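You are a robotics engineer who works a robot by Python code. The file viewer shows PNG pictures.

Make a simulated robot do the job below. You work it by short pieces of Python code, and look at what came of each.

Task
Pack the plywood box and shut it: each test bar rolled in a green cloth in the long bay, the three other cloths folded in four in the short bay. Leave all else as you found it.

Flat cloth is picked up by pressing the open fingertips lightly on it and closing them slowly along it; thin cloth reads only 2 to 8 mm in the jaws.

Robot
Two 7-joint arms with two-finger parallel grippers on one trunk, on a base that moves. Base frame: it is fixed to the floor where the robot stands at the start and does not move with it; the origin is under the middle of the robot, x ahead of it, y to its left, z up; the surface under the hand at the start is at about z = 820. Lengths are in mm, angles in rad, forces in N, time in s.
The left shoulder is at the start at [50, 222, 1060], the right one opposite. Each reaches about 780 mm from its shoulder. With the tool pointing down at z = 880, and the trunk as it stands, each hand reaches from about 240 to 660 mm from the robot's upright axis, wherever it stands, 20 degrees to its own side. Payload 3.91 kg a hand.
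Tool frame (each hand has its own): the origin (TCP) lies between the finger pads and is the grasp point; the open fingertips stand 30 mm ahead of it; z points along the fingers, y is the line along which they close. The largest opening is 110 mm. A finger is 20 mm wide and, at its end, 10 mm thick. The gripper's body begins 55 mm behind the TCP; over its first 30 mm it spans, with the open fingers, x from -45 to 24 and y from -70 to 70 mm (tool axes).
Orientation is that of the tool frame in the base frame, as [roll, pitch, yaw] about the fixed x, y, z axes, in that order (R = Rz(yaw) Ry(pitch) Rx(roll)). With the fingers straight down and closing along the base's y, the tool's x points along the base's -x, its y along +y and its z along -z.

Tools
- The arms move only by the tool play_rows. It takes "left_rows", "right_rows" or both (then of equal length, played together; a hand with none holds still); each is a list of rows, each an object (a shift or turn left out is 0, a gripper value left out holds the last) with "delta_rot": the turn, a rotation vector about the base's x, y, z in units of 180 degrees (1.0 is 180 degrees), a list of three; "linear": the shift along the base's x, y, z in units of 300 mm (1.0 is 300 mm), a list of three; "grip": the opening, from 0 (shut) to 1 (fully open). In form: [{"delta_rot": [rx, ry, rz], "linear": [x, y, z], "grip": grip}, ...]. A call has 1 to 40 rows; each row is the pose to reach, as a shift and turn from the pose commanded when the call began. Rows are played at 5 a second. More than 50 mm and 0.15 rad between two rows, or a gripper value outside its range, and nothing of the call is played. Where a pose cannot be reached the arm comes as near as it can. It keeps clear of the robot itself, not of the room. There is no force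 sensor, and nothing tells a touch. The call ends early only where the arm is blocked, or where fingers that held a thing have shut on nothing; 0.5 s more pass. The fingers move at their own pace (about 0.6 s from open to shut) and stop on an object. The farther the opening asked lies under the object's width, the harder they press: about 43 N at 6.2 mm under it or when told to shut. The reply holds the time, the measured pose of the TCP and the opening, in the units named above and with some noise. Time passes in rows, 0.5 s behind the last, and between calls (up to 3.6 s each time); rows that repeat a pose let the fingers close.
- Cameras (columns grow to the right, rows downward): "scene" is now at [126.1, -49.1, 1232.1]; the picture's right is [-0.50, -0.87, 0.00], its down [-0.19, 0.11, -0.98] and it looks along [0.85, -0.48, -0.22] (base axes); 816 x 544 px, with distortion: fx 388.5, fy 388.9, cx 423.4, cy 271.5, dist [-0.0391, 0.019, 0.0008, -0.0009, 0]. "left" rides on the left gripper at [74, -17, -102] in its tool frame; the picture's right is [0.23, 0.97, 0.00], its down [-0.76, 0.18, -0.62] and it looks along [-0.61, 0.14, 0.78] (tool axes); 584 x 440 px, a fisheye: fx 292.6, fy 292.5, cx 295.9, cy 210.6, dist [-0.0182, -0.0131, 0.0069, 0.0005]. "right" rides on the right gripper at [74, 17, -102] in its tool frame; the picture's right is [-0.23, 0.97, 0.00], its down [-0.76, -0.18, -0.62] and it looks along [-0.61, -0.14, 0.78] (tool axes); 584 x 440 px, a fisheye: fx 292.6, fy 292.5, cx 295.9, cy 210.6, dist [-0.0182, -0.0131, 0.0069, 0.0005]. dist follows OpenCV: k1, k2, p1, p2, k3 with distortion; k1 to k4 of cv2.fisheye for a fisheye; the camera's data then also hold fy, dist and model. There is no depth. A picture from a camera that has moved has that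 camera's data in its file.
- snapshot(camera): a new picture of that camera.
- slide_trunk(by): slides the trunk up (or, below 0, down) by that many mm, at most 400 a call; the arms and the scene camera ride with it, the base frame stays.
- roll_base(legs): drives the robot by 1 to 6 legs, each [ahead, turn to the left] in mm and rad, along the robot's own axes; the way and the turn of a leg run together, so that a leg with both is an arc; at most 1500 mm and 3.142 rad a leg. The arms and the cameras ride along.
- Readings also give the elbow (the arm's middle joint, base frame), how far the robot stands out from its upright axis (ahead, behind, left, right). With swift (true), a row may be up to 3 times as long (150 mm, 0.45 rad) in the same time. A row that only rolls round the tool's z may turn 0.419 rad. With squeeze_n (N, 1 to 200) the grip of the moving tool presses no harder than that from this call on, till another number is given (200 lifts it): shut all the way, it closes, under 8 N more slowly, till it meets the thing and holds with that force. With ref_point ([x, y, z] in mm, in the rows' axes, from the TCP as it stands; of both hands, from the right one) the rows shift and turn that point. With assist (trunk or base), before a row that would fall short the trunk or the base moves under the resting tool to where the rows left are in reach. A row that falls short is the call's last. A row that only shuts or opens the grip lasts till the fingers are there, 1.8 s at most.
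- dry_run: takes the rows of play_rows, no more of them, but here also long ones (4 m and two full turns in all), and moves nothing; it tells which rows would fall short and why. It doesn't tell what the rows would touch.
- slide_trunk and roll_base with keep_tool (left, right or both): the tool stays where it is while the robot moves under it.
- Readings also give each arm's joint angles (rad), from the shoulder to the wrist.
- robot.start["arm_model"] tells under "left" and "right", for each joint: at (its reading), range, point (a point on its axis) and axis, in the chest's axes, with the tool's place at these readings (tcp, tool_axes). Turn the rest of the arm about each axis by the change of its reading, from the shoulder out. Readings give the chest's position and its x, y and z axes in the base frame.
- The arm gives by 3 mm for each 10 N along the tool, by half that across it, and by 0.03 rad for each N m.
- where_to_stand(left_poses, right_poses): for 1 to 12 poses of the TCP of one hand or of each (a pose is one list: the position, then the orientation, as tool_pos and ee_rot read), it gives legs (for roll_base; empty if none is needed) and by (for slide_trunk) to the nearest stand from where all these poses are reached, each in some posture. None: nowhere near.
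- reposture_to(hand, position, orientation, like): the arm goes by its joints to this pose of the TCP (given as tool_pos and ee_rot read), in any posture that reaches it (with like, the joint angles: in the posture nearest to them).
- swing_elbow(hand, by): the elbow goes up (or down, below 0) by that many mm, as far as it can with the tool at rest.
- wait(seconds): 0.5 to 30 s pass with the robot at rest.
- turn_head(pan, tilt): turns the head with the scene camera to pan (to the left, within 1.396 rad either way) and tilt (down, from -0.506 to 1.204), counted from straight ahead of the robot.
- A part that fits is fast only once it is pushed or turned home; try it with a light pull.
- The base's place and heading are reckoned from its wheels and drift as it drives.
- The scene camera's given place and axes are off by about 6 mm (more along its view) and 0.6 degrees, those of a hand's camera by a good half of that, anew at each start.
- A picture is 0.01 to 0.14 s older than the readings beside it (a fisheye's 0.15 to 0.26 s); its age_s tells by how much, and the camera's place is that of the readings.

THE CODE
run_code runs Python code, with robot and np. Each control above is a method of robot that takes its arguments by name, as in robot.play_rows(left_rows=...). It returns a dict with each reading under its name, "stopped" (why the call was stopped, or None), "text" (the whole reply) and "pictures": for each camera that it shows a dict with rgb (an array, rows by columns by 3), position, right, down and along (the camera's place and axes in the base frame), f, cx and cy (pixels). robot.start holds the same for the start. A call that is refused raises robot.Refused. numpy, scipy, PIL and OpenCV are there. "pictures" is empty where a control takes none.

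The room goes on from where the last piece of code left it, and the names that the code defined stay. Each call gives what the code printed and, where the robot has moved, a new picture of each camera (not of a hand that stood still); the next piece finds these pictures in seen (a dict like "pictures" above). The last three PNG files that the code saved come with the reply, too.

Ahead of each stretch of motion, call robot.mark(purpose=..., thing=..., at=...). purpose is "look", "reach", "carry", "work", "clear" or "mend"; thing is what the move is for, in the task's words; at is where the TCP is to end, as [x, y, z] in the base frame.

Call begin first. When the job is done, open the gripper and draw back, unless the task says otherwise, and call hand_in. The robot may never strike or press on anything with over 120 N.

Request:
begin()

```text
The code runs in /workdir/runs/start0.
time: 0.0
left_tool_pos: [277.7, -29.7, 1222.1]
left_ee_rot: [-3.14, 0.0, 3.142]
left_opening: 110.0
left_joint angles: [2.716, 0.087, -1.784, 1.311, -0.447, 1.794, -1.909]
left_elbow: [177.0, 229.0, 1330.0]
right_tool_pos: [328.6, -465.4, 1215.7]
right_ee_rot: [-3.142, 0.002, 3.142]
right_opening: 110.0
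right_joint angles: [2.705, -0.04, 1.958, 1.201, 0.429, 1.782, 2.091]
right_elbow: [183.0, -229.0, 1327.0]
trunk travel left (down, up): [-302.0, 180.0]
robot x, y, heading: [0.3, -2.1, -0.001]
stands out: [380.0, 290.0, 290.0, 540.0]
chest position: [0.0, 0.0, 1060.3]
chest axes: [[1.0, 0.0, 0.0], [0.0, 1.0, 0.0], [0.0, 0.0, 1.0]]
head pan, tilt: [-0.518, 0.222]
at 0 s; pictures: scene, right, left
```

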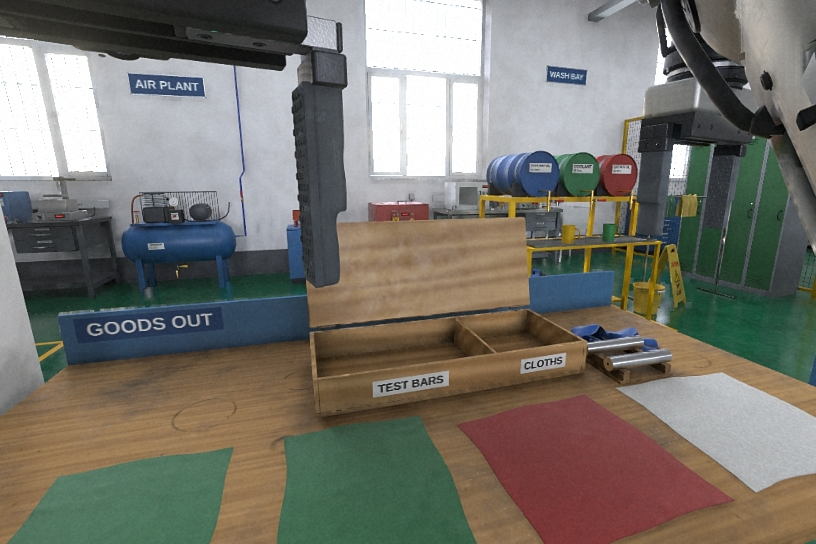

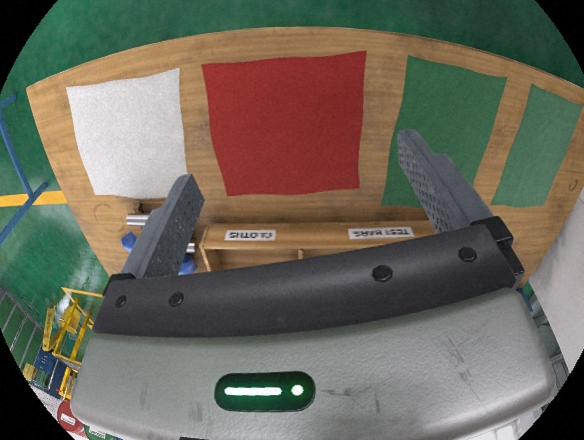

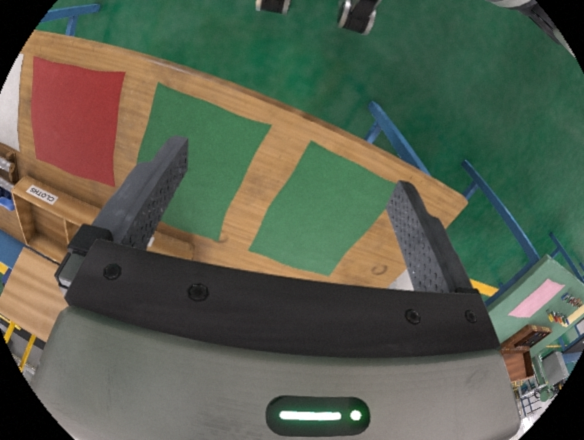

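```python
import numpy as np, cv2, json
from PIL import Image
s=robot.start
print(s.keys())
for k,v in s.items():
    if k not in('pictures','text'): print(k,v)
for c,p in s['pictures'].items():
    print(c,{k:v for k,v in p.items() if k!='rgb'})
    Image.fromarray(p['rgb']).resize((p['rgb'].shape[1]*2,p['rgb'].shape[0]*2),Image.LANCZOS).save(f'start_{c}.png')
import os; print(os.getcwd(), os.listdir('.'))
print([m for m in dir(robot) if not m.startswith('_')])
```

```text
dict_keys(['stopped', 'text', 'time', 'left_tool_pos', 'left_ee_rot', 'left_opening', 'left_joint angles', 'left_elbow', 'right_tool_pos', 'right_ee_rot', 'right_opening', 'right_joint angles', 'right_elbow', 'trunk travel left (down, up)', 'robot x, y, heading', 'stands out', 'chest position', 'chest axes', 'head pan, tilt', 'pictures', 'arm_model'])
stopped None
time 0.0
left_tool_pos [277.7, -29.7, 1222.1]
left_ee_rot [-3.14, 0.0, 3.142]
left_opening 110.0
left_joint angles [2.716, 0.087, -1.784, 1.311, -0.447, 1.794, -1.909]
left_elbow [177.0, 229.0, 1330.0]
right_tool_pos [328.6, -465.4, 1215.7]
right_ee_rot [-3.142, 0.002, 3.142]
right_opening 110.0
right_joint angles [2.705, -0.04, 1.958, 1.201, 0.429, 1.782, 2.091]
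right_elbow [183.0, -229.0, 1327.0]
trunk travel left (down, up) [-302.0, 180.0]
robot x, y, heading [0.3, -2.1, -0.001]
stands out [380.0, 290.0, 290.0, 540.0]
chest position [0.0, 0.0, 1060.3]
chest axes [[1.0, 0.0, 0.0], [0.0, 1.0, 0.0], [0.0, 0.0, 1.0]]
head pan, tilt [-0.518, 0.222]
arm_model {'left': {'at': [2.71521, 0.08674, -1.78285, 1.31022, -0.44628, 1.7949, -1.91009], 'range': [[-1.15192, 2.96706], [-0.40143, 2.56563], [-2.56563, 2.56563], [0.03491, 2.51327], [-2.86234, 2.86234], [-2.00713, 2.00713], [-3.00197, 3.00197]], 'point': [[50.0, 157.8, 0.0], [50.0, 222.2, 0.0], [86.8, 230.0, 81.0], [177.2, 228.5, 269.7], [213.9, 150.6, 308.0], [277.6, -29.4, 351.8], [277.6, -29.5, 296.8]], 'axis': [[0.0, -1.0, 0.0], [-0.9105, 0.0, 0.4136], [-0.4121, -0.0866, -0.907], [0.8825, 0.2097, -0.421], [-0.3252, 0.9187, -0.224], [0.9427, 0.3336, -0.0003], [-0.0003, 0.0019, 1.0]], 'slides': [False, False, False, False, False, False, False], 'tcp': [277.7, -29.7, 161.8], 'tool_axes': [[-1.0, -0.0008, -0.0003], [-0.0008, 1.0, -0.0019], [0.0003, -0.0019, -1.0]]}, 'right': {'at': [2.70491, -0.04102, 1.95774, 1.20079, 0.42865, 1.78198, 2.09178], 'range': [[-1.15192, 2.96706], [-0.40143, 2.56563], [-2.56563, 2.56563], [0.03491, 2.51327], [-2.86234, 2.86234], [-2.00713, 2.00713], [-3.00197, 3.00197]], 'point': [[50.0, -157.8, 0.0], [50.0, -222.2, 0.0], [87.7, -218.6, 80.8], [182.9, -228.6, 266.9], [233.1, -299.3, 304.1], [328.4, -465.3, 345.4], [328.4, -465.3, 290.4]], 'axis': [[0.0, -1.0, 0.0], [0.9061, 0.0, -0.423], [0.4226, 0.0409, 0.9054], [0.8326, 0.377, -0.4057], [0.4866, -0.8479, 0.2106], [0.8673, 0.4979, 0.0007], [0.0011, -0.0006, -1.0]], 'slides': [False, False, False, False, False, False, False], 'tcp': [328.6, -465.4, 155.4], 'tool_axes': [[-1.0, -0.0002, -0.0011], [-0.0002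, 1.0, -0.0006], [0.0011, -0.0006, -1.0]]}}
scene {'position': array([ 126.1,  -49.1, 1232.1]), 'right': array([-0.4952, -0.8688,  0.    ]), 'down': array([-0.1913,  0.109 , -0.9755]), 'along': array([ 0.8475, -0.483 , -0.2202]), 'f': 388.5, 'cx': 423.4, 'cy': 271.5, 'fy': 388.9, 'dist': array([-0.0391,  0.019 ,  0.0008, -0.0009,  0.    ]), 'model': 'radial', 'age_s': 0.085}
right {'position': array([ 255.6, -448.1, 1316.2]), 'right': array([2.276e-01, 9.738e-01, 1.000e-04]), 'down': array([ 0.7619, -0.1782,  0.6226]), 'along': array([ 0.6063, -0.1416, -0.7825]), 'f': 292.6, 'cx': 295.9, 'cy': 210.6, 'fy': 292.5, 'dist': array([-0.0182, -0.0131,  0.0069,  0.0005]), 'model': 'fisheye', 'age_s': 0.16}
left {'position': array([ 203.1,  -47.3, 1324.4]), 'right': array([-2.276e-01,  9.738e-01, -5.000e-04]), 'down': array([0.7623, 0.1785, 0.6221]), 'along': array([ 0.6059,  0.1412, -0.7829]), 'f': 292.6, 'cx': 295.9, 'cy': 210.6, 'fy': 292.5, 'dist': array([-0.0182, -0.0131,  0.0069,  0.0005]), 'model': 'fisheye', 'age_s': 0.212}
/workdir/runs/start0 ['start_scene.png', 'now.json', '.link', '.new', '.mark', '.shown', 'start_right.png', 'printed.txt', 'start_left.png', 'pics']
['Refused', 'start']
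at 0 s; pictures: start_scene.png, start_right.png, start_left.png
```

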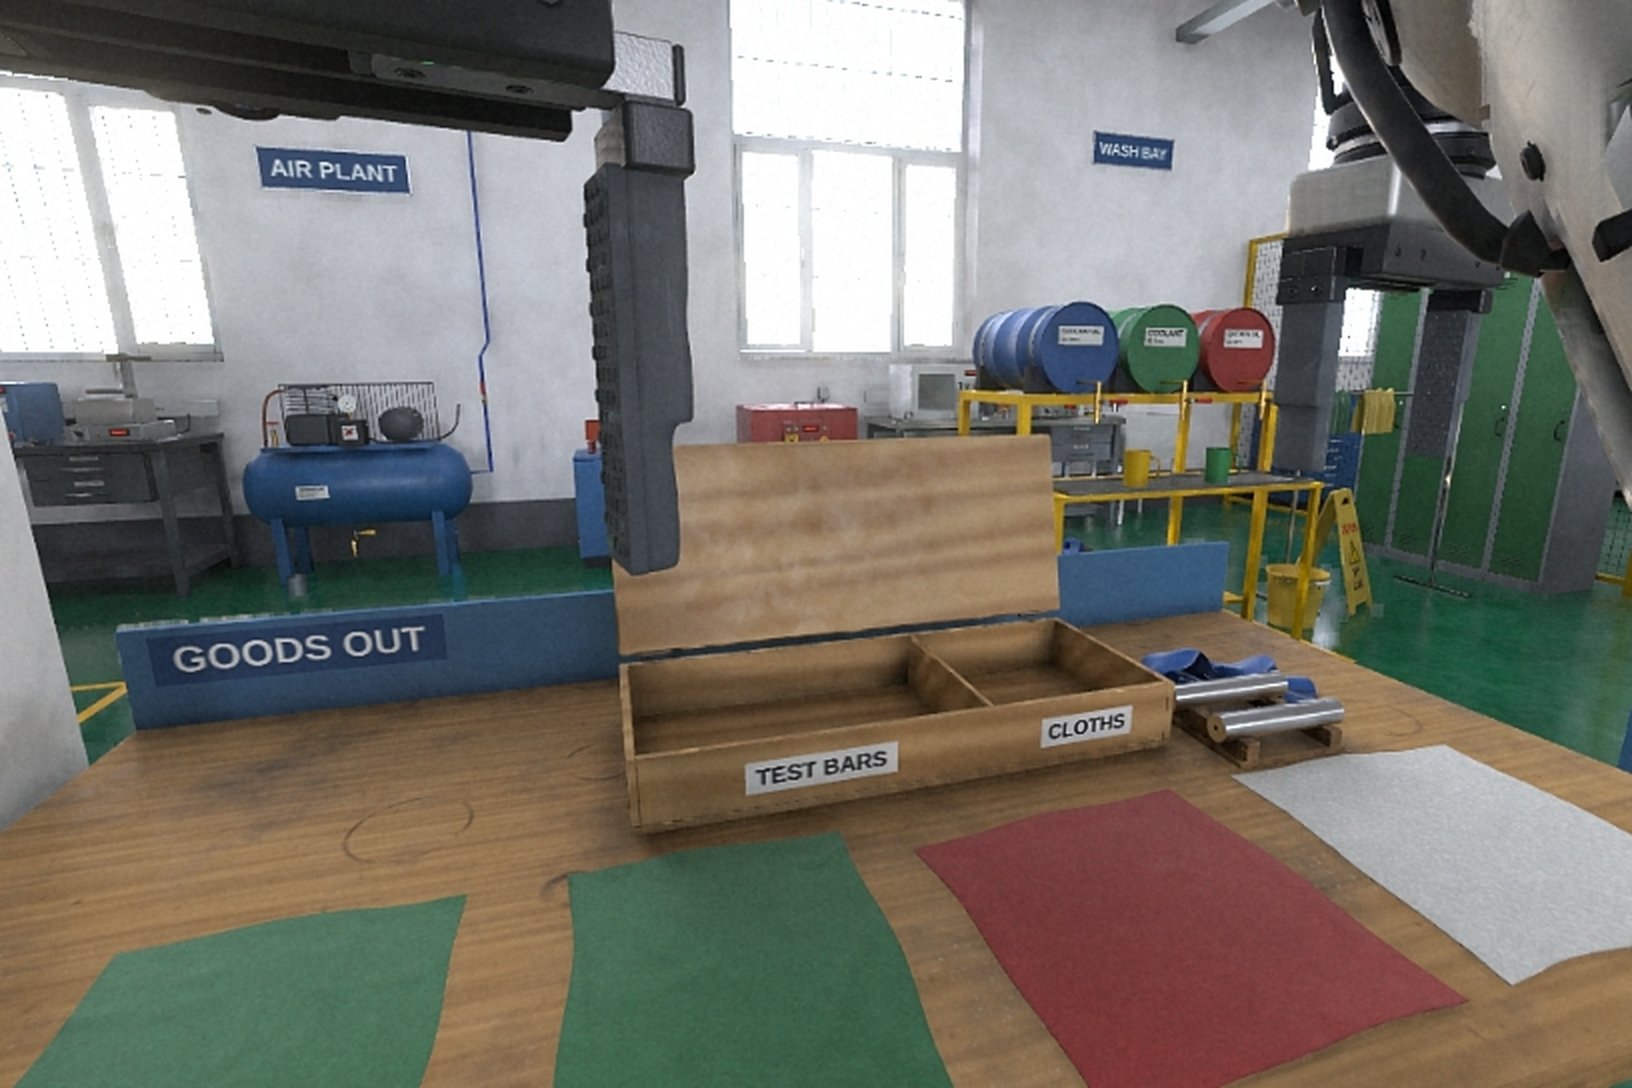

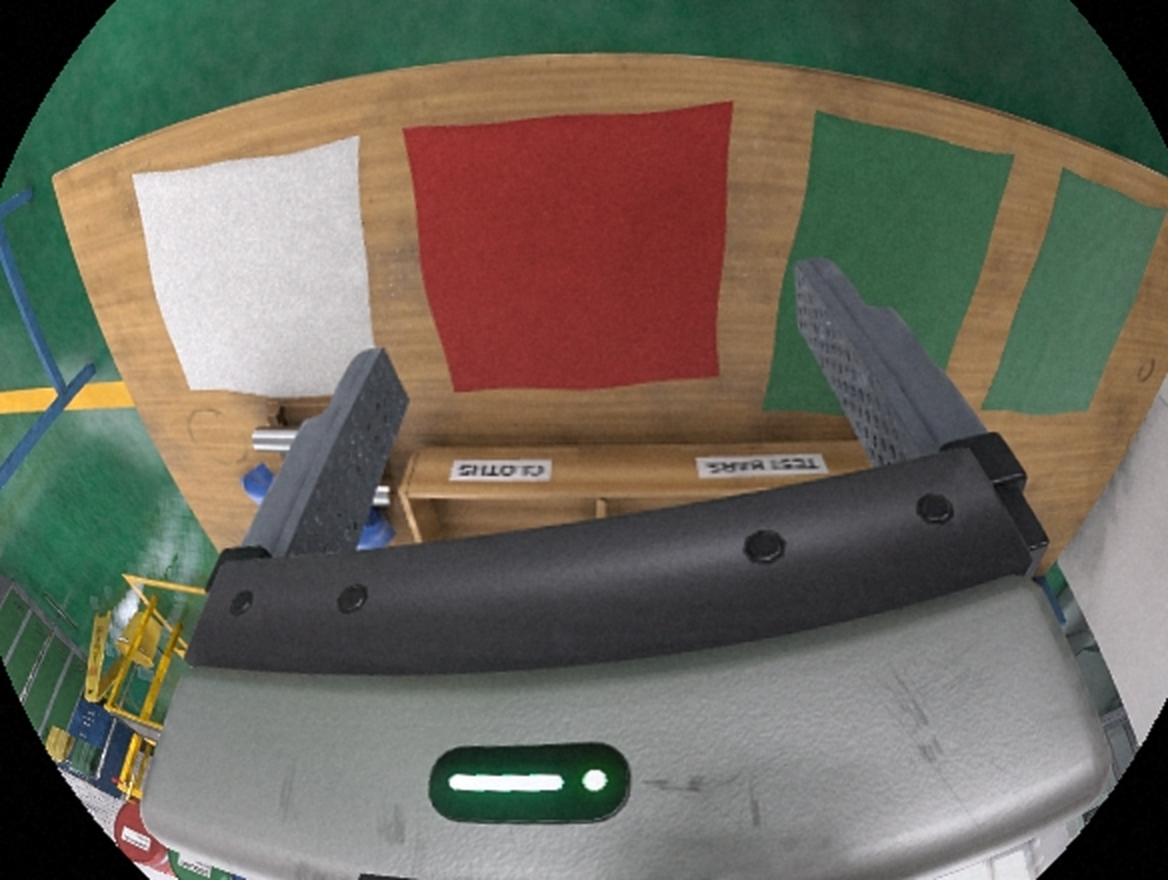

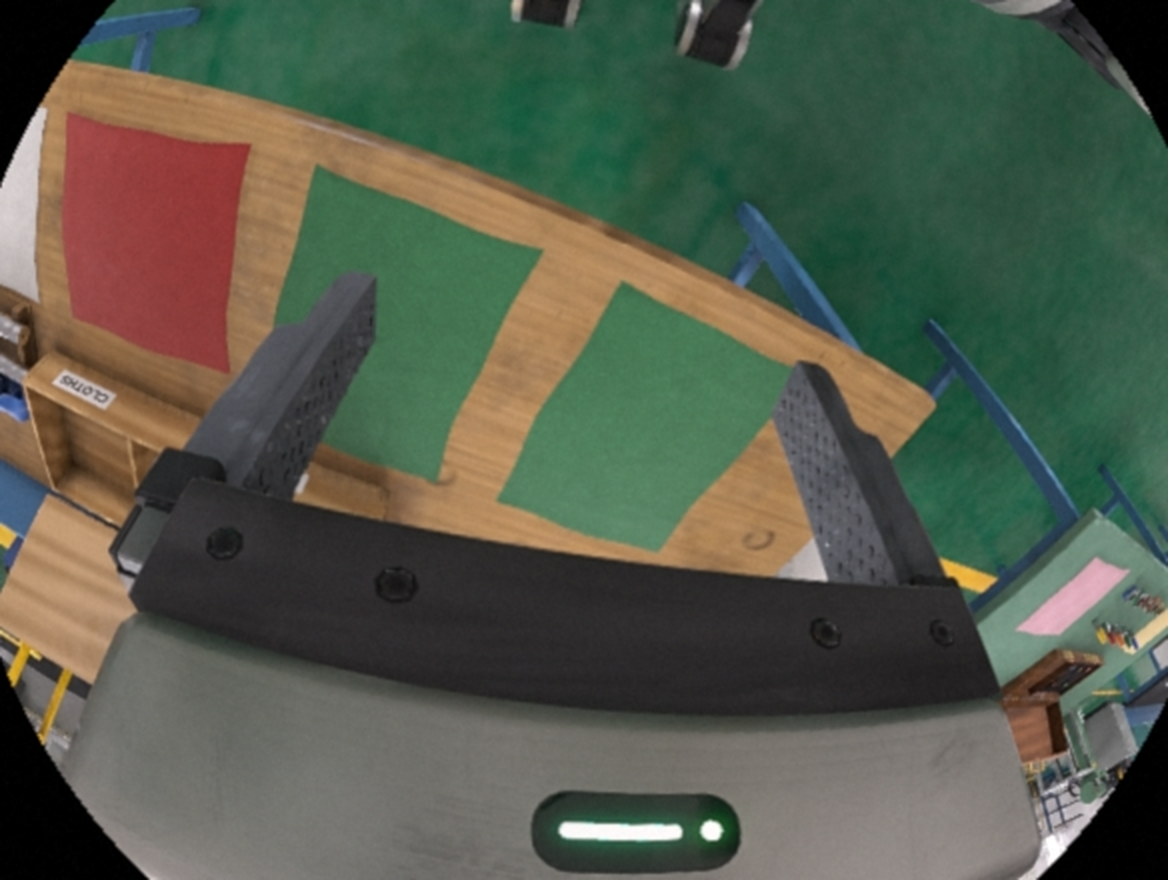

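```python
lib = r'''
import numpy as np, cv2
from PIL import Image, ImageDraw
from scipy.spatial.transform import Rotation as Rot
def proj(p,X):
    X=np.asarray(X,float); d=X-np.asarray(p['position'])
    x=d@np.asarray(p['right']); y=d@np.asarray(p['down']); z=d@np.asarray(p['along'])
    k=np.asarray(p['dist'])
    if p['model']=='fisheye':
        r=np.hypot(x,y); th=np.arctan2(r,z)
        td=th*(1+k[0]*th**2+k[1]*th**4+k[2]*th**6+k[3]*th**8)
        s=td/np.maximum(r,1e-9); u=x*s; v=y*s
        bad=th>1.5
    else:
        bad=z<=1
        zz=np.where(bad,1,z)
        a=x/zz;b=y/zz;r2=a*a+b*b
        bad=bad|(r2>3)
        g=1+k[0]*r2+k[1]*r2**2+k[4]*r2**3
        u=a*g+2*k[2]*a*b+k[3]*(r2+2*a*a); v=b*g+k[2]*(r2+2*b*b)+2*k[3]*a*b
    U=p['f']*u+p['cx']; V=p['fy']*v+p['cy']
    U=np.where(bad,-1e4,U);V=np.where(bad,-1e4,V)
    return np.stack([U,V],-1)
def ray(p,uv):
    uv=np.asarray(uv,float); sh=uv.shape[:-1]
    K=np.array([[p['f'],0,p['cx']],[0,p['fy'],p['cy']],[0,0,1]])
    k=np.asarray(p['dist'],float)
    if p['model']=='fisheye':
        u=(uv[...,0]-p['cx'])/p['f']; v=(uv[...,1]-p['cy'])/p['fy']
        td=np.hypot(u,v); th=td.copy()
        for i in range(20):
            th=td/(1+k[0]*th**2+k[1]*th**4+k[2]*th**6+k[3]*th**8)
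        s=np.sin(th)/np.maximum(td,1e-9)
        c=np.stack([u*s,v*s,np.cos(th)],-1)
    else:
        n=cv2.undistortPoints(uv.reshape(-1,1,2),K,k).reshape(sh+(2,))
        c=np.concatenate([n,np.ones(sh+(1,))],-1); c/=np.linalg.norm(c,axis=-1,keepdims=True)
    return c@np.array([p['right'],p['down'],p['along']])
def hit(p,uv,z):
    d=ray(p,uv); o=np.asarray(p['position'])
    t=(z-o[2])/d[...,2]
    return o+d*t[...,None]
def tri(obs):
    A=np.zeros((3,3));b=np.zeros(3)
    for p,uv in obs:
        d=ray(p,uv);M=np.eye(3)-np.outer(d,d);A+=M;b+=M@np.asarray(p['position'])
    X=np.linalg.solve(A,b)
    return X,[float(np.linalg.norm(proj(p,X)-uv)) for p,uv in obs]
def ortho(p,z,xr,yr,s=1.0,grid=50,name=None,F=None):
    # picture up = +x, picture right = -y (axes of frame F=(origin,yaw))
    xs=np.arange(xr[1],xr[0],-1/s); ys=np.arange(yr[1],yr[0],-1/s)
    Y,X=np.meshgrid(ys,xs)
    P=np.stack([X,Y,np.full_like(X,z)],-1)
    if F is not None: P=F(P)
    uv=proj(p,P).astype(np.float32)
    im=cv2.remap(p['rgb'],uv[...,0],uv[...,1],cv2.INTER_CUBIC)
    im=np.ascontiguousarray(im)
    if grid:
        ov=im.copy()
        for x in np.arange(np.ceil(xr[0]/grid)*grid,xr[1],grid):
            r=int(round((xr[1]-x)*s)); cv2.line(ov,(0,r),(im.shape[1],r),(255,255,0),1)
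        for y in np.arange(np.ceil(yr[0]/grid)*grid,yr[1],grid):
            c=int(round((yr[1]-y)*s)); cv2.line(ov,(c,0),(c,im.shape[0]),(255,255,0),1)
        im=cv2.addWeighted(ov,0.3,im,0.7,0)
        g2=grid if grid*s>=45 else grid*2
        for x in np.arange(np.ceil(xr[0]/g2)*g2,xr[1],g2):
            r=int(round((xr[1]-x)*s)); cv2.putText(im,str(int(x)),(2,r-2),0,0.42,(0,255,255),1)
        for y in np.arange(np.ceil(yr[0]/g2)*g2,yr[1],g2):
            c=int(round((yr[1]-y)*s)); cv2.putText(im,str(int(y)),(c+2,12),0,0.42,(0,255,255),1)
    if name: Image.fromarray(im).save(name)
    return im
def crop(p,box,k=4,name='crop.png',pts=None,step=20):
    x0,y0,x1,y1=box
    im=Image.fromarray(p['rgb']).crop(box).resize(((x1-x0)*k,(y1-y0)*k),Image.BICUBIC)
    d=ImageDraw.Draw(im)
    for x in range(-(-x0//step)*step,x1,step):
        d.line([((x-x0+.5)*k,0),((x-x0+.5)*k,8)],fill=(255,255,0)); d.text(((x-x0+.5)*k+2,8),str(x),fill=(255,255,0))
    for y in range(-(-y0//step)*step,y1,step):
        d.line([(0,(y-y0+.5)*k),(8,(y-y0+.5)*k)],fill=(255,255,0)); d.text((10,(y-y0+.5)*k-4),str(y),fill=(255,255,0))
    if pts is not None:
        for q in np.asarray(pts).reshape(-1,2):
            a=(q[0]-x0+.5)*k;b=(q[1]-y0+.5)*k
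            d.ellipse([a-3,b-3,a+3,b+3],outline=(255,0,255))
    im.save(name)
'''
open('lib.py','w').write(lib); exec(lib)
P0=s['pictures']
for c in P0: ortho(P0[c],820,(100,1200),(-1200,500),0.9,name=f'o_{c}.png')
```

```text
at 0 s; pictures: o_scene.png, o_right.png, o_left.png
```

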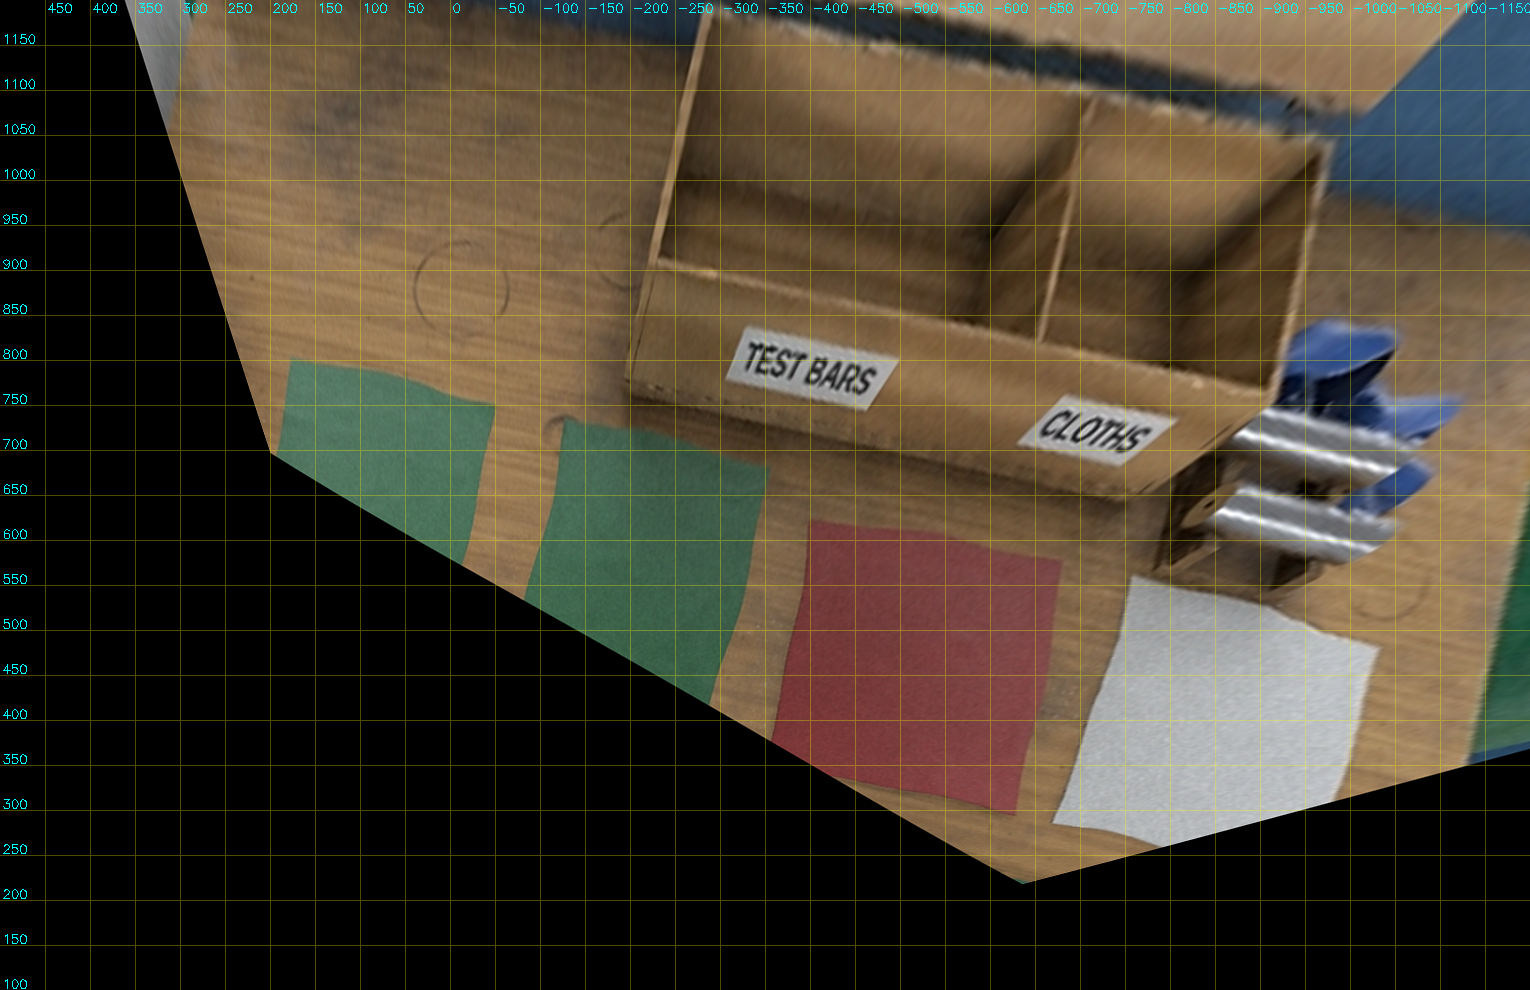

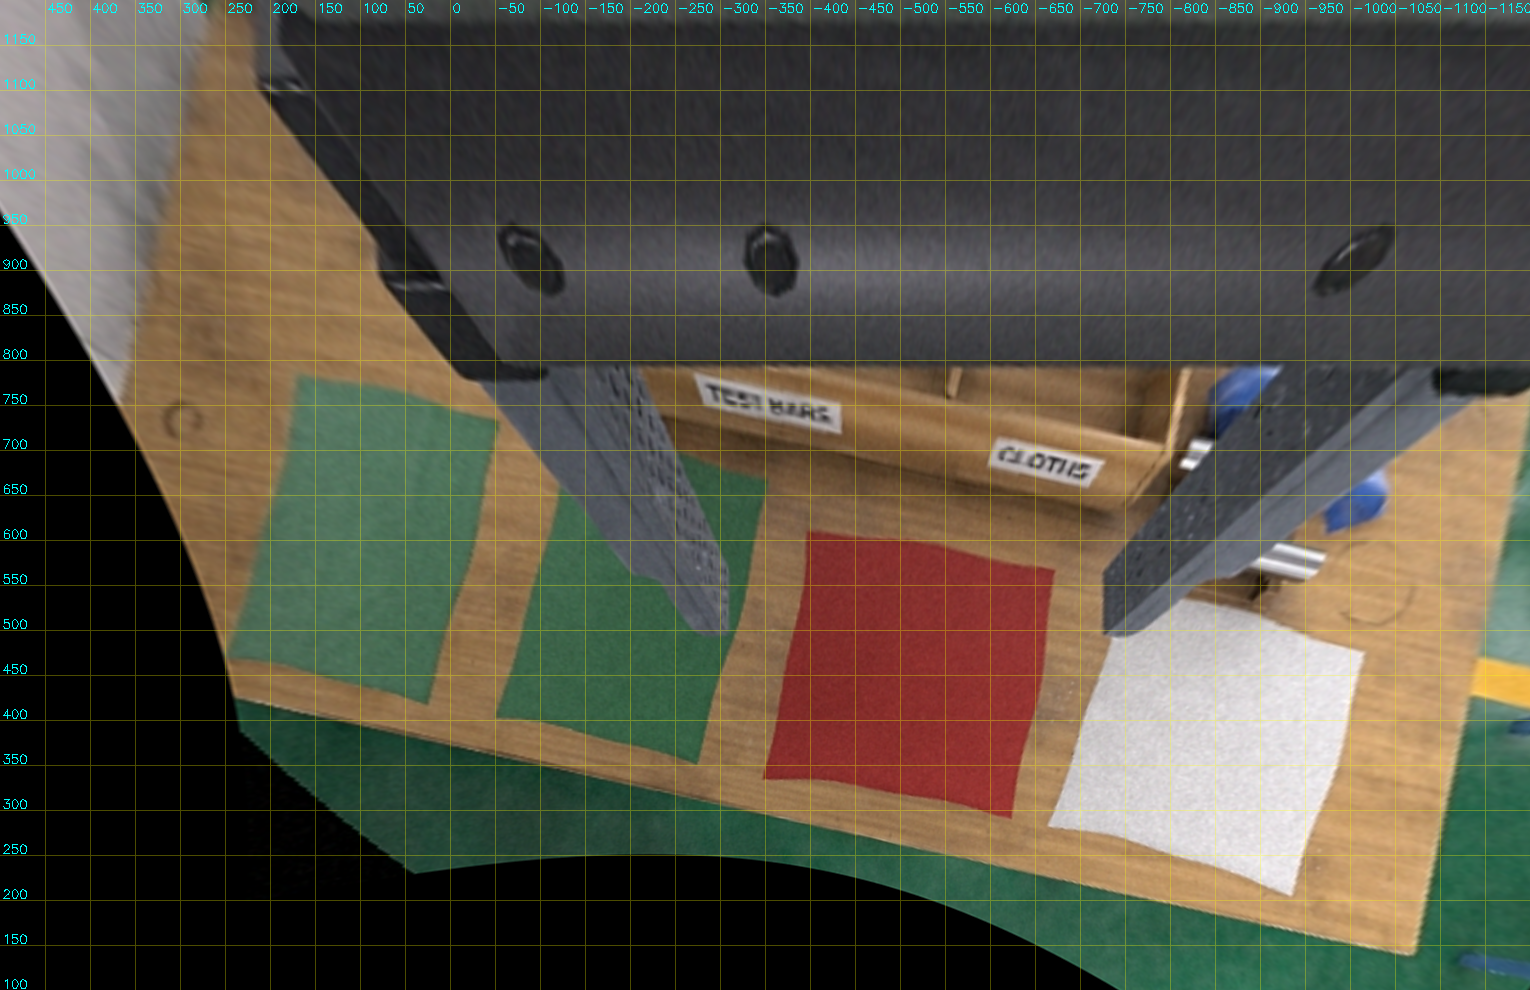

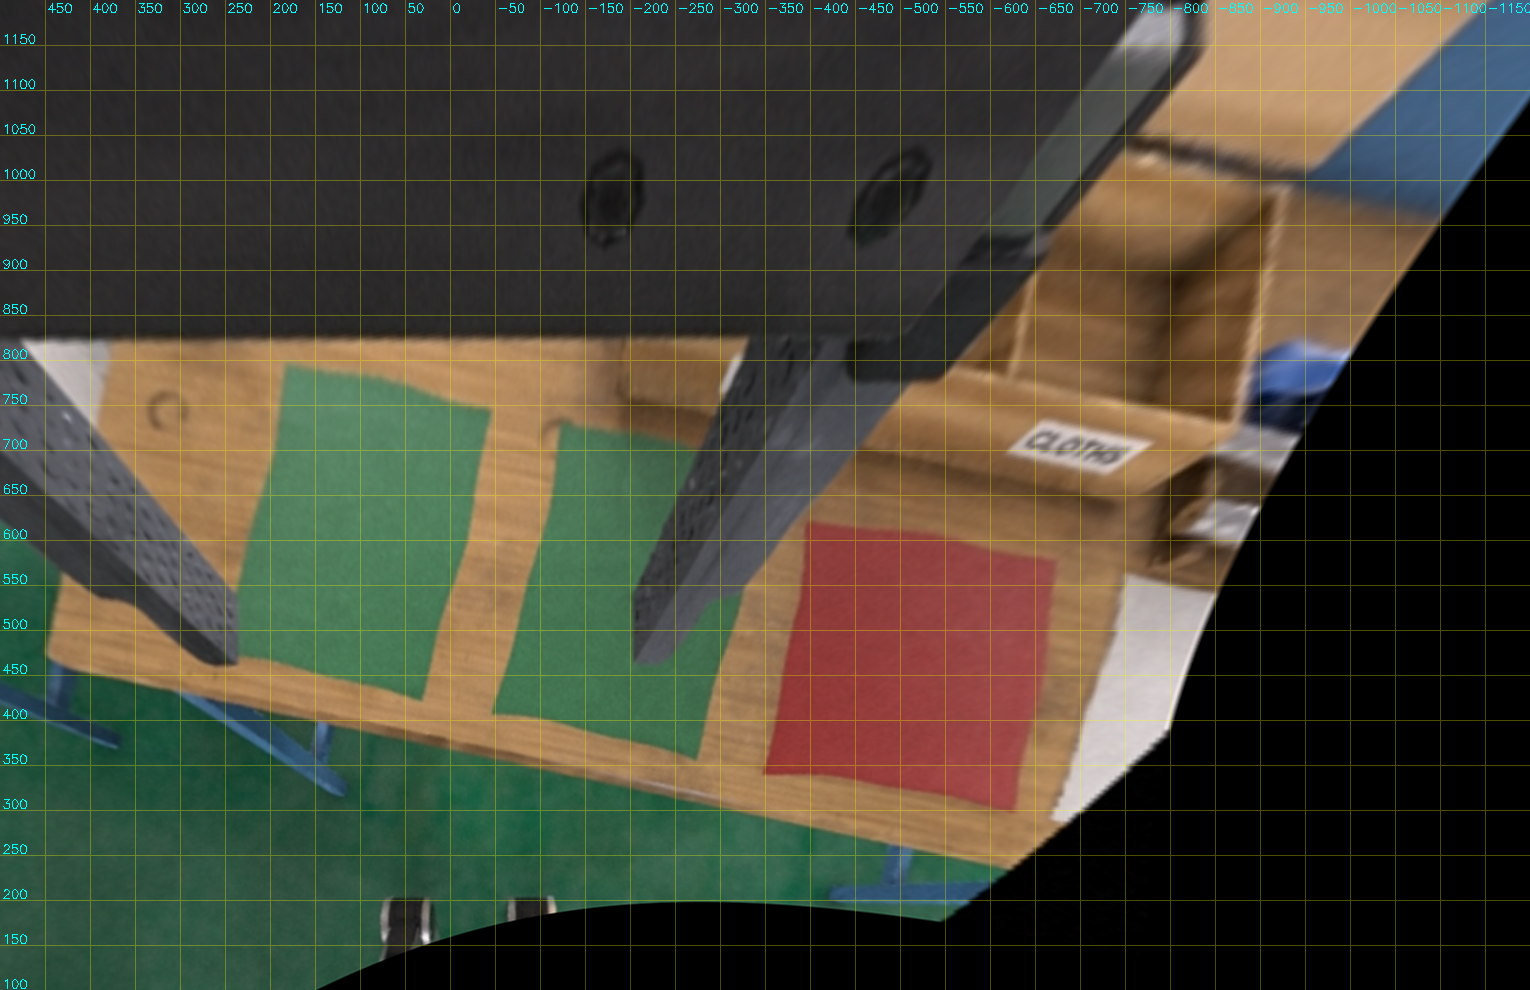

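```python
crop(P0['scene'],(550,290,710,410),8,'c1.png')
crop(P0['scene'],(290,200,610,430),4,'c2.png')
crop(P0['right'],(100,180,260,300),8,'c3.png')
```

```text
at 0 s; pictures: c1.png, c2.png, c3.png
```

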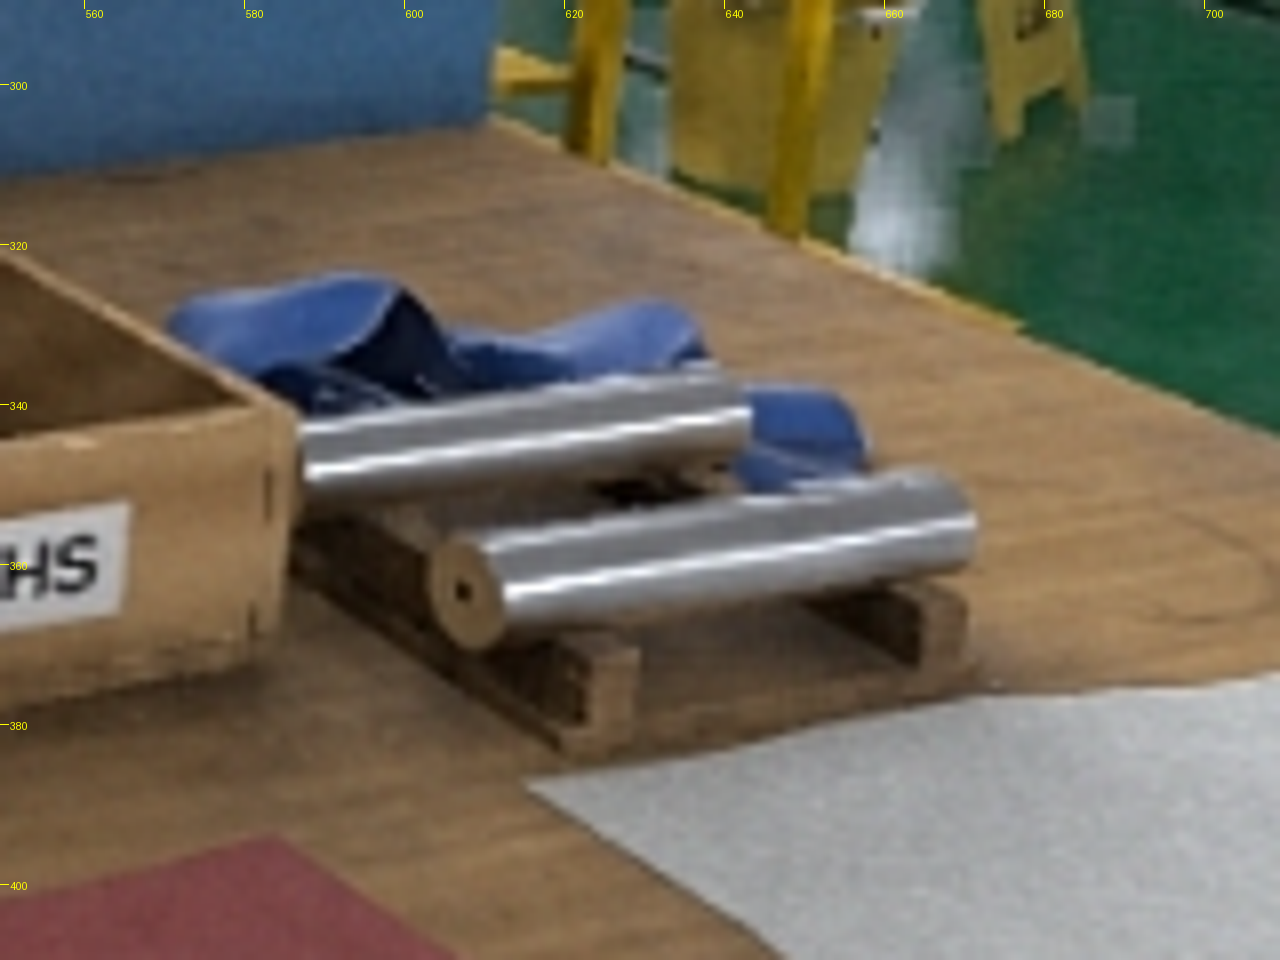

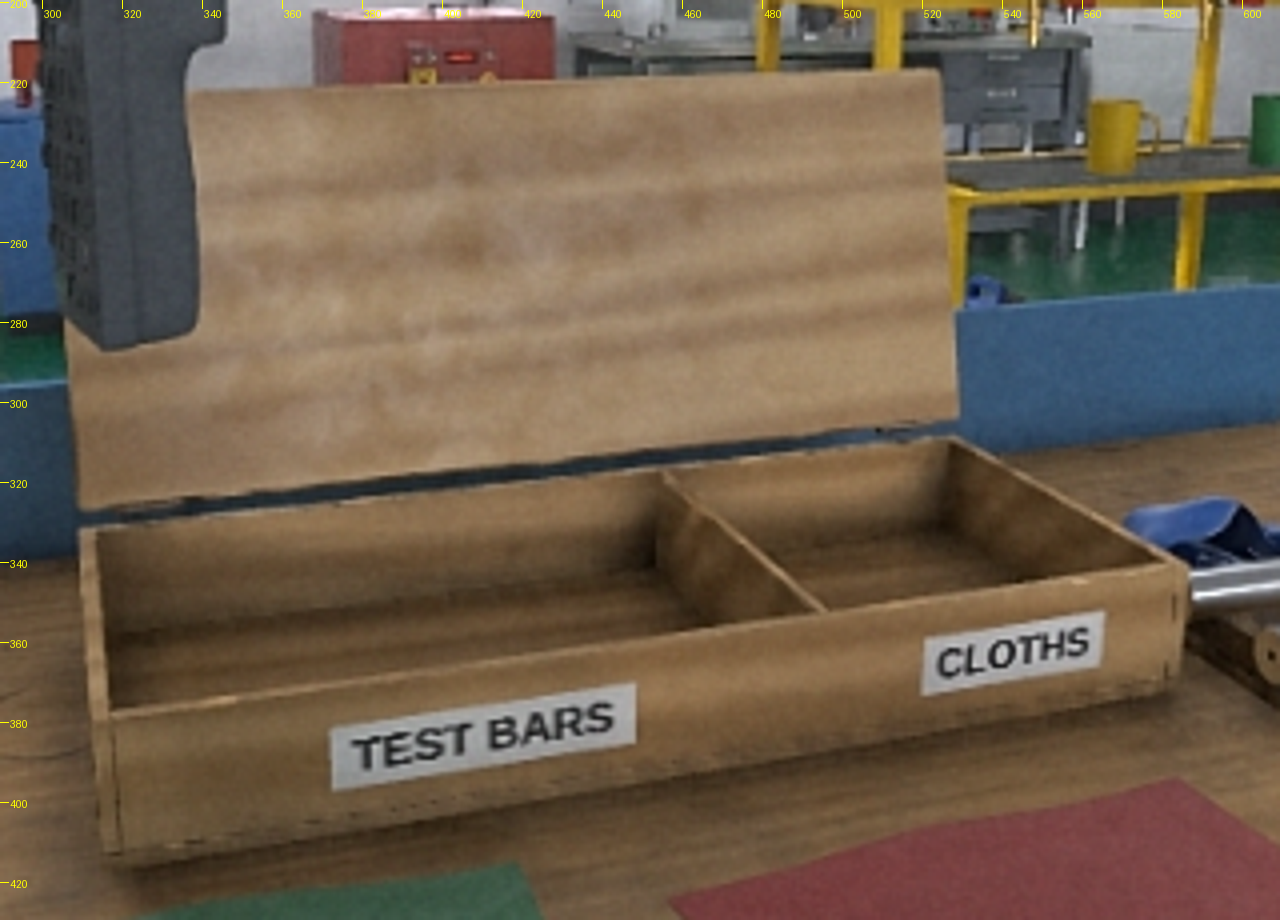

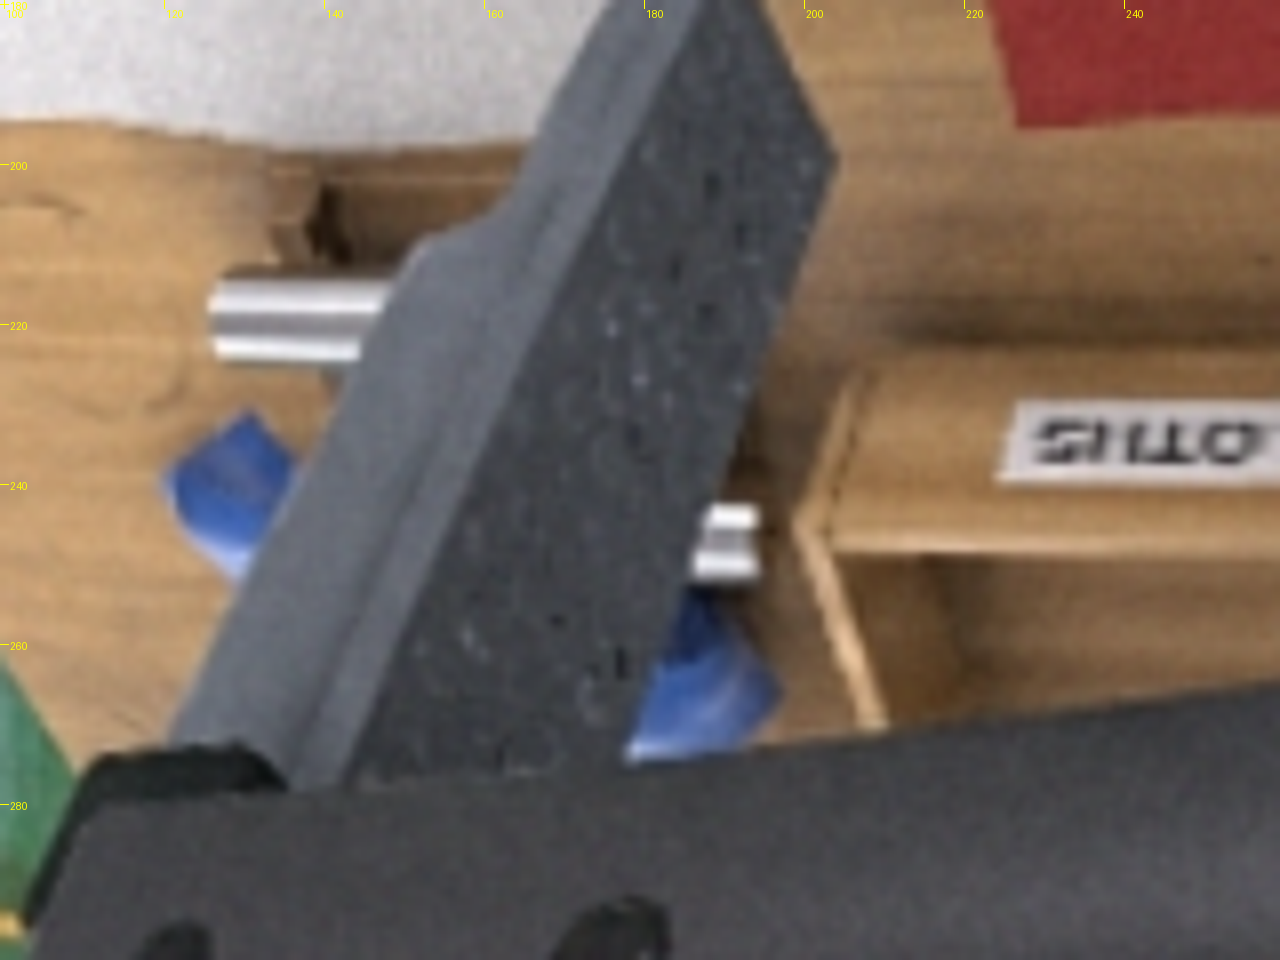

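```python
S,Rr,L=P0['scene'],P0['right'],P0['left']
def h(u,v): return np.array([(u+.5)/2-.5,(v+.5)/2-.5])
pts={
'red_fl':[(S,h(916,851)),(Rr,h(719,375)),(L,h(229,373))],
'red_fr':[(S,h(1169,789)),(Rr,h(454,391)),(L,h(72,318))],
'red_nr':[(S,h(1467,1000)),(Rr,h(403,129)),(L,h(67,112))],
'red_nl':[(Rr,h(733,101)),(L,h(250,144))],
'g2_nr':[(Rr,h(816,110)),(L,h(316,164))],
'g2_nl':[(Rr,h(1014,154)),(L,h(543,250))],
'g1_nr':[(Rr,h(1062,168)),(L,h(623,281))],
'g1_fr':[(S,h(466,896)),(Rr,h(982,409)),(L,h(497,499))],
'g1_fl':[(S,h(114,954)),(Rr,h(1088,411)),(L,h(659,551))],
'g2_fr':[(S,h(840,832)),(Rr,h(761,409))],
'w_nl':[(S,h(1515,984)),(Rr,h(359,136)),(L,h(46,108))],
'box_top_fr':[(S,(586,341.5)),(Rr,(198.7,244.5)),(L,h(24,381))],
'box_div_front':[(S,(495,352)),(Rr,h(601,498))],
'box_bot_fr':[(S,(584,373.5)),(Rr,(206.5,225))],
'bar1_rend':[(S,(668,355)),(Rr,(126,219.5))],
'box_top_br':[(S,(527.5,308.5)),(L,h(49,490))],
}
yawT=-0.214
def toT(X):
    X=np.asarray(X,float); c,s_=np.cos(yawT),np.sin(yawT)
    return np.stack([c*X[...,0]+s_*X[...,1],-s_*X[...,0]+c*X[...,1],X[...,2]],-1)
def frT(X):
    X=np.asarray(X,float); c,s_=np.cos(yawT),np.sin(yawT)
    return np.stack([c*X[...,0]-s_*X[...,1],s_*X[...,0]+c*X[...,1],X[...,2]],-1)
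np.set_printoptions(precision=1,suppress=True,linewidth=150)
for k,o in pts.items():
    X,e=tri([(p,np.array(u,float)) for p,u in o]); print(k,X,'T',toT(X),np.round(e,1))
```

```text
red_fl [ 613.4 -394.9  822.9] T [ 683.2 -255.7  822.9] [1.1 2.3 1.6]
red_fr [ 570.1 -669.7  824.2] T [ 699.3 -533.4  824.2] [0.9 2.7 2.1]
red_nr [ 294.1 -621.2  823.8] T [ 419.3 -544.6  823.8] [0.7 1.4 1.3]
red_nl [ 337.2 -346.7  822.6] T [ 403.1 -267.2  822.6] [1.4 1.2]
g2_nr [ 353.7 -273.1  820.1] T [ 403.6 -191.7  820.1] [1.4 1.2]
g2_nl [406.6 -46.4 816.7] T [407.2  41.  816.7] [1.2 1.2]
g1_nr [423.9  34.4 811. ] T [406.9 123.7 811. ] [0.9 1. ]
g1_fr [737.5 -48.  821.8] T [730.9 109.8 821.8] [3.1 1.9 1.5]
g1_fl [790.6 177.9 822.1] T [734.8 341.8 822.1] [5.7 1.7 1.9]
g2_fr [ 666.3 -352.5  823.9] T [ 726.  -202.9  823.9] [2.2 1.8]
w_nl [ 284.7 -661.   826.5] T [ 418.6 -585.5  826.5] [2.4 0.9 1.5]
box_top_fr [ 637.8 -750.3  892.5] T [ 782.6 -597.7  892.5] [1.7 3.9 2.7]
box_div_front [ 683.8 -536.7  898.8] T [ 782.2 -379.2  898.8] [2.1 2. ]
box_bot_fr [ 632.9 -750.2  821.7] T [ 777.8 -598.7  821.7] [0.1 0. ]
bar1_rend [ 546.5 -924.2  859.2] T [ 730.3 -787.1  859.2] [0.7 0.6]
box_top_br [ 907.2 -841.8  879.5] T [1065.3 -630.   879.5] [0.3 0.3]
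at 0 s; pictures: none, as the robot has not moved
```

```python
for nm,p,uv in [('legL',L,h(745,205)),('legR',L,h(195,15)),('other L',L,h(930,322)),('other R',Rr,h(90,368)),('other R2',Rr,h(28,195)),('wheel1',L,h(545,25)),('wheel2',L,h(715,65))]:
    X=hit(p,uv,0); print(nm,X,toT(X))
for nm,p,uv in [('edge',L,h(935,405)),('edge',L,h(600,222)),('edge',L,h(75,62)),('edge',Rr,h(53,178)),('edge',Rr,h(600,54)),('edge',Rr,h(1160,178))]:
    print(nm,toT(hit(p,uv,821)))
def rpy(R): return Rot.from_matrix(R).as_euler('xyz')
def Rdown(yaw=0,tilt=0):
    # fingers down, camera toward the robot; tilt>0 swings the fingertips forward
    return (Rot.from_euler('z',yaw)*Rot.from_euler('y',-tilt)).as_matrix()@np.diag([-1.,1,-1])
for u in (700,800,900,1000):
    pose=list(frT([u,-490,880]))+list(rpy(Rdown(yawT)))
    try:
        r=robot.where_to_stand(right_poses=[pose]); print(u,r['text'])
    except Exception as e: print(u,e)
```

```text
legL [507.1 394.5   0. ] [411.7 493.2   0. ]
legR [  212.4 -1043.4     0. ] [ 429.2 -974.5    0. ]
other L [ 648.6 1055.8    0. ] [ 409.6 1169.4    0. ]
other R [  614.  -2414.7     0. ] [ 1112.8 -2229.2     0. ]
other R2 [  -65.4 -2265.1     0. ] [  417.1 -2227.3     0. ]
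wheel1 [ 206.  -150.2    0. ] [ 233.2 -103.     0. ]
wheel2 [203.5 225.8   0. ] [150.9 263.8   0. ]
edge [366.  536.2 821. ]
edge [361.   76.7 821. ]
edge [ 363.2 -543.7  821. ]
edge [  366.2 -1012.3   821. ]
edge [ 363.8 -377.7  821. ]
edge [370.5 307.4 821. ]
700 legs: [[0.0, -0.785], [212.1, 0.0], [0.0, 0.785]]
by: 0.0
800 legs: [[0.0, -1.107], [335.4, 0.0], [0.0, 1.107]]
by: 0.0
900 legs: [[0.0, -1.405], [456.2, 0.0], [0.0, 2.452]]
by: 0.0
1000 legs: [[0.0, -0.559], [1415.1, 0.0], [0.0, 0.297]]
by: 0.0
at 0 s; pictures: scene
```

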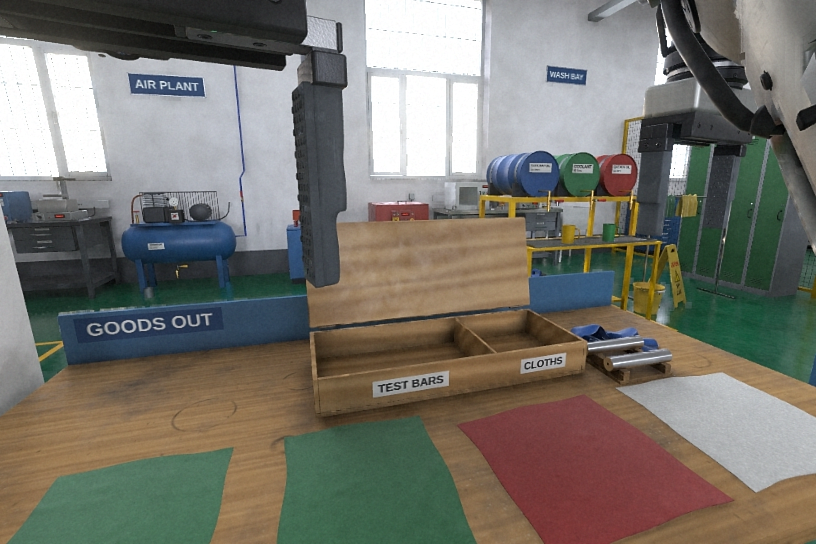

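```python
for z in (888,893,898):
    print(z,[toT(hit(S,np.array(uv,float),z)) for uv in [(312,377),(309.5,332),(527.5,308.5),(586,341.5),(495,352),(455,317)]])
def hitu(p,uv,u):
    d=toT(ray(p,np.array(uv,float)));o=toT(p['position']);return o+d*(u-o[0])/d[0]
def hitv(p,uv,v):
    d=toT(ray(p,np.array(uv,float)));o=toT(p['position']);return o+d*(v-o[1])/d[1]
print('lid',hitv(S,(524.5,217),-600),hitv(S,(529,303.5),-600))
print('bottom',toT(hit(S,np.array((316,417.)),821)),toT(hit(S,np.array((584,373.5)),821)))
print(tri([(S,np.array((529,303.5))),(L,h(47,495))]))
kin=r'''
AM=robot.start['arm_model']
def fk(hand,q):
    m=AM[hand]; R=np.eye(3); t=np.zeros(3); pts=[];axs=[]
    for i in range(7):
        a=np.array(m['axis'][i]);a=a/np.linalg.norm(a);p=np.array(m['point'][i])
        pts.append(R@p+t);axs.append(R@a)
        Ri=Rot.from_rotvec(a*(q[i]-m['at'][i])).as_matrix()
        t=R@(p-Ri@p)+t; R=R@Ri
    return R@np.array(m['tcp'])+t, R@np.array(m['tool_axes']).T, np.array(pts),np.array(axs)
def ik(hand,p,R,q0,it=60,margin=0.03,wn=0.05):
    rg=np.array(AM[hand]['range']); q=np.array(q0,float)
    for k in range(it):
        pp,RR,pts,axs=fk(hand,q)
        e=np.r_[(p-pp)/300,Rot.from_matrix(R@RR.T).as_rotvec()]
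        if np.linalg.norm(e)<5e-4: break
        J=np.r_[np.cross(axs,pp-pts).T/300,axs.T]
        n=np.linalg.norm(e); 
        if n>0.4: e=e*0.4/n
        W=np.ones(7)
        for _ in range(3):
            dq=W*(J.T@np.linalg.solve((J*W)@J.T+0.003*np.eye(6),e))
            out=((q+dq<rg[:,0]+margin)|(q+dq>rg[:,1]-margin))&(W>0.01)
            if not out.any(): break
            W[out]=1e-3
        q=np.clip(q+dq,rg[:,0]+margin,rg[:,1]-margin)
    pp,RR,pts,axs=fk(hand,q)
    return q,np.linalg.norm(p-pp),np.linalg.norm(Rot.from_matrix(R@RR.T).as_rotvec()),pts
'''
exec(kin)
for hand in('left','right'):
    p,R,pts,ax=fk(hand,AM[hand]['at']); print(p,np.linalg.norm(pts[3]-pts[1]),np.linalg.norm(pts[5]-pts[3]),np.linalg.norm(p-pts[5]))
    print(fk(hand,np.zeros(7)))
```

```text
888 [array([813.2, -20.7, 888. ]), array([1044.8,  -22.3,  888. ]), array([1045.6, -616.9,  888. ]), array([ 797.8, -613. ,  888. ]), array([ 810.8, -391.4,  888. ]), array([1041. , -393.7,  888. ])]
893 [array([803.3, -20.7, 893. ]), array([1031.6,  -22.2,  893. ]), array([1032.3, -608.3,  893. ]), array([ 788.2, -604.4,  893. ]), array([ 801. , -386.1,  893. ]), array([1027.8, -388.3,  893. ])]
898 [array([793.5, -20.7, 898. ]), array([1018.3,  -22.2,  898. ]), array([1019.1, -599.6,  898. ]), array([ 778.5, -595.8,  898. ]), array([ 791.2, -380.7,  898. ]), array([1014.6, -382.8,  898. ])]
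lid [1060.8 -600.  1145. ] [1013.9 -600.   913.9]
bottom [788.  -22.5 821. ] [ 778.8 -599.6  821. ]
(array([ 894.1, -828.5,  899.1]), [1.4277652259140325, 0.9743750114910331])
[277.7 -29.7 161.8] 298.25764030448573 288.6745226028788 190.00026315771248
(array([  50.1,  222.4, -775.6]), array([[-1.,  0., -0.],
       [ 0.,  1., -0.],
       [ 0., -0., -1.]]), array([[  50. ,  157.8,    0. ],
       [  50. ,  222.2,    0. ],
       [  50. ,  222.3,  -89.3],
       [  70. ,  222.2, -297.6],
       [  50. ,  222.3, -389.7],
       [  50. ,  222.3, -585.6],
       [  50. ,  222.3, -640.6]]), array([[ 0., -1.,  0.],
       [ 1.,  0., -0.],
       [ 0.,  0.,  1.],
       [-0., -1.,  0.],
       [ 0.,  0.,  1.],
       [-0., -1.,  0.],
       [ 0.,  0.,  1.]]))
[ 328.6 -465.4  155.4] 298.22639051566176 288.7202625379798 190.00013157890177
(array([  50. , -222.4, -775.6]), array([[-1., -0., -0.],
       [-0.,  1., -0.],
       [ 0., -0., -1.]]), array([[  50. , -157.8,    0. ],
       [  50. , -222.2,    0. ],
       [  50. , -222.3,  -89.2],
       [  70. , -222.3, -297.6],
       [  50. , -222.3, -389.8],
       [  49.9, -222.4, -585.6],
       [  50. , -222.4, -640.6]]), array([[ 0., -1.,  0.],
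       [-1.,  0.,  0.],
       [-0., -0., -1.],
       [ 0., -1.,  0.],
       [-0., -0., -1.],
       [-0., -1.,  0.],
       [-0., -0., -1.]]))
at 0 s; pictures: none, as the robot has not moved
```

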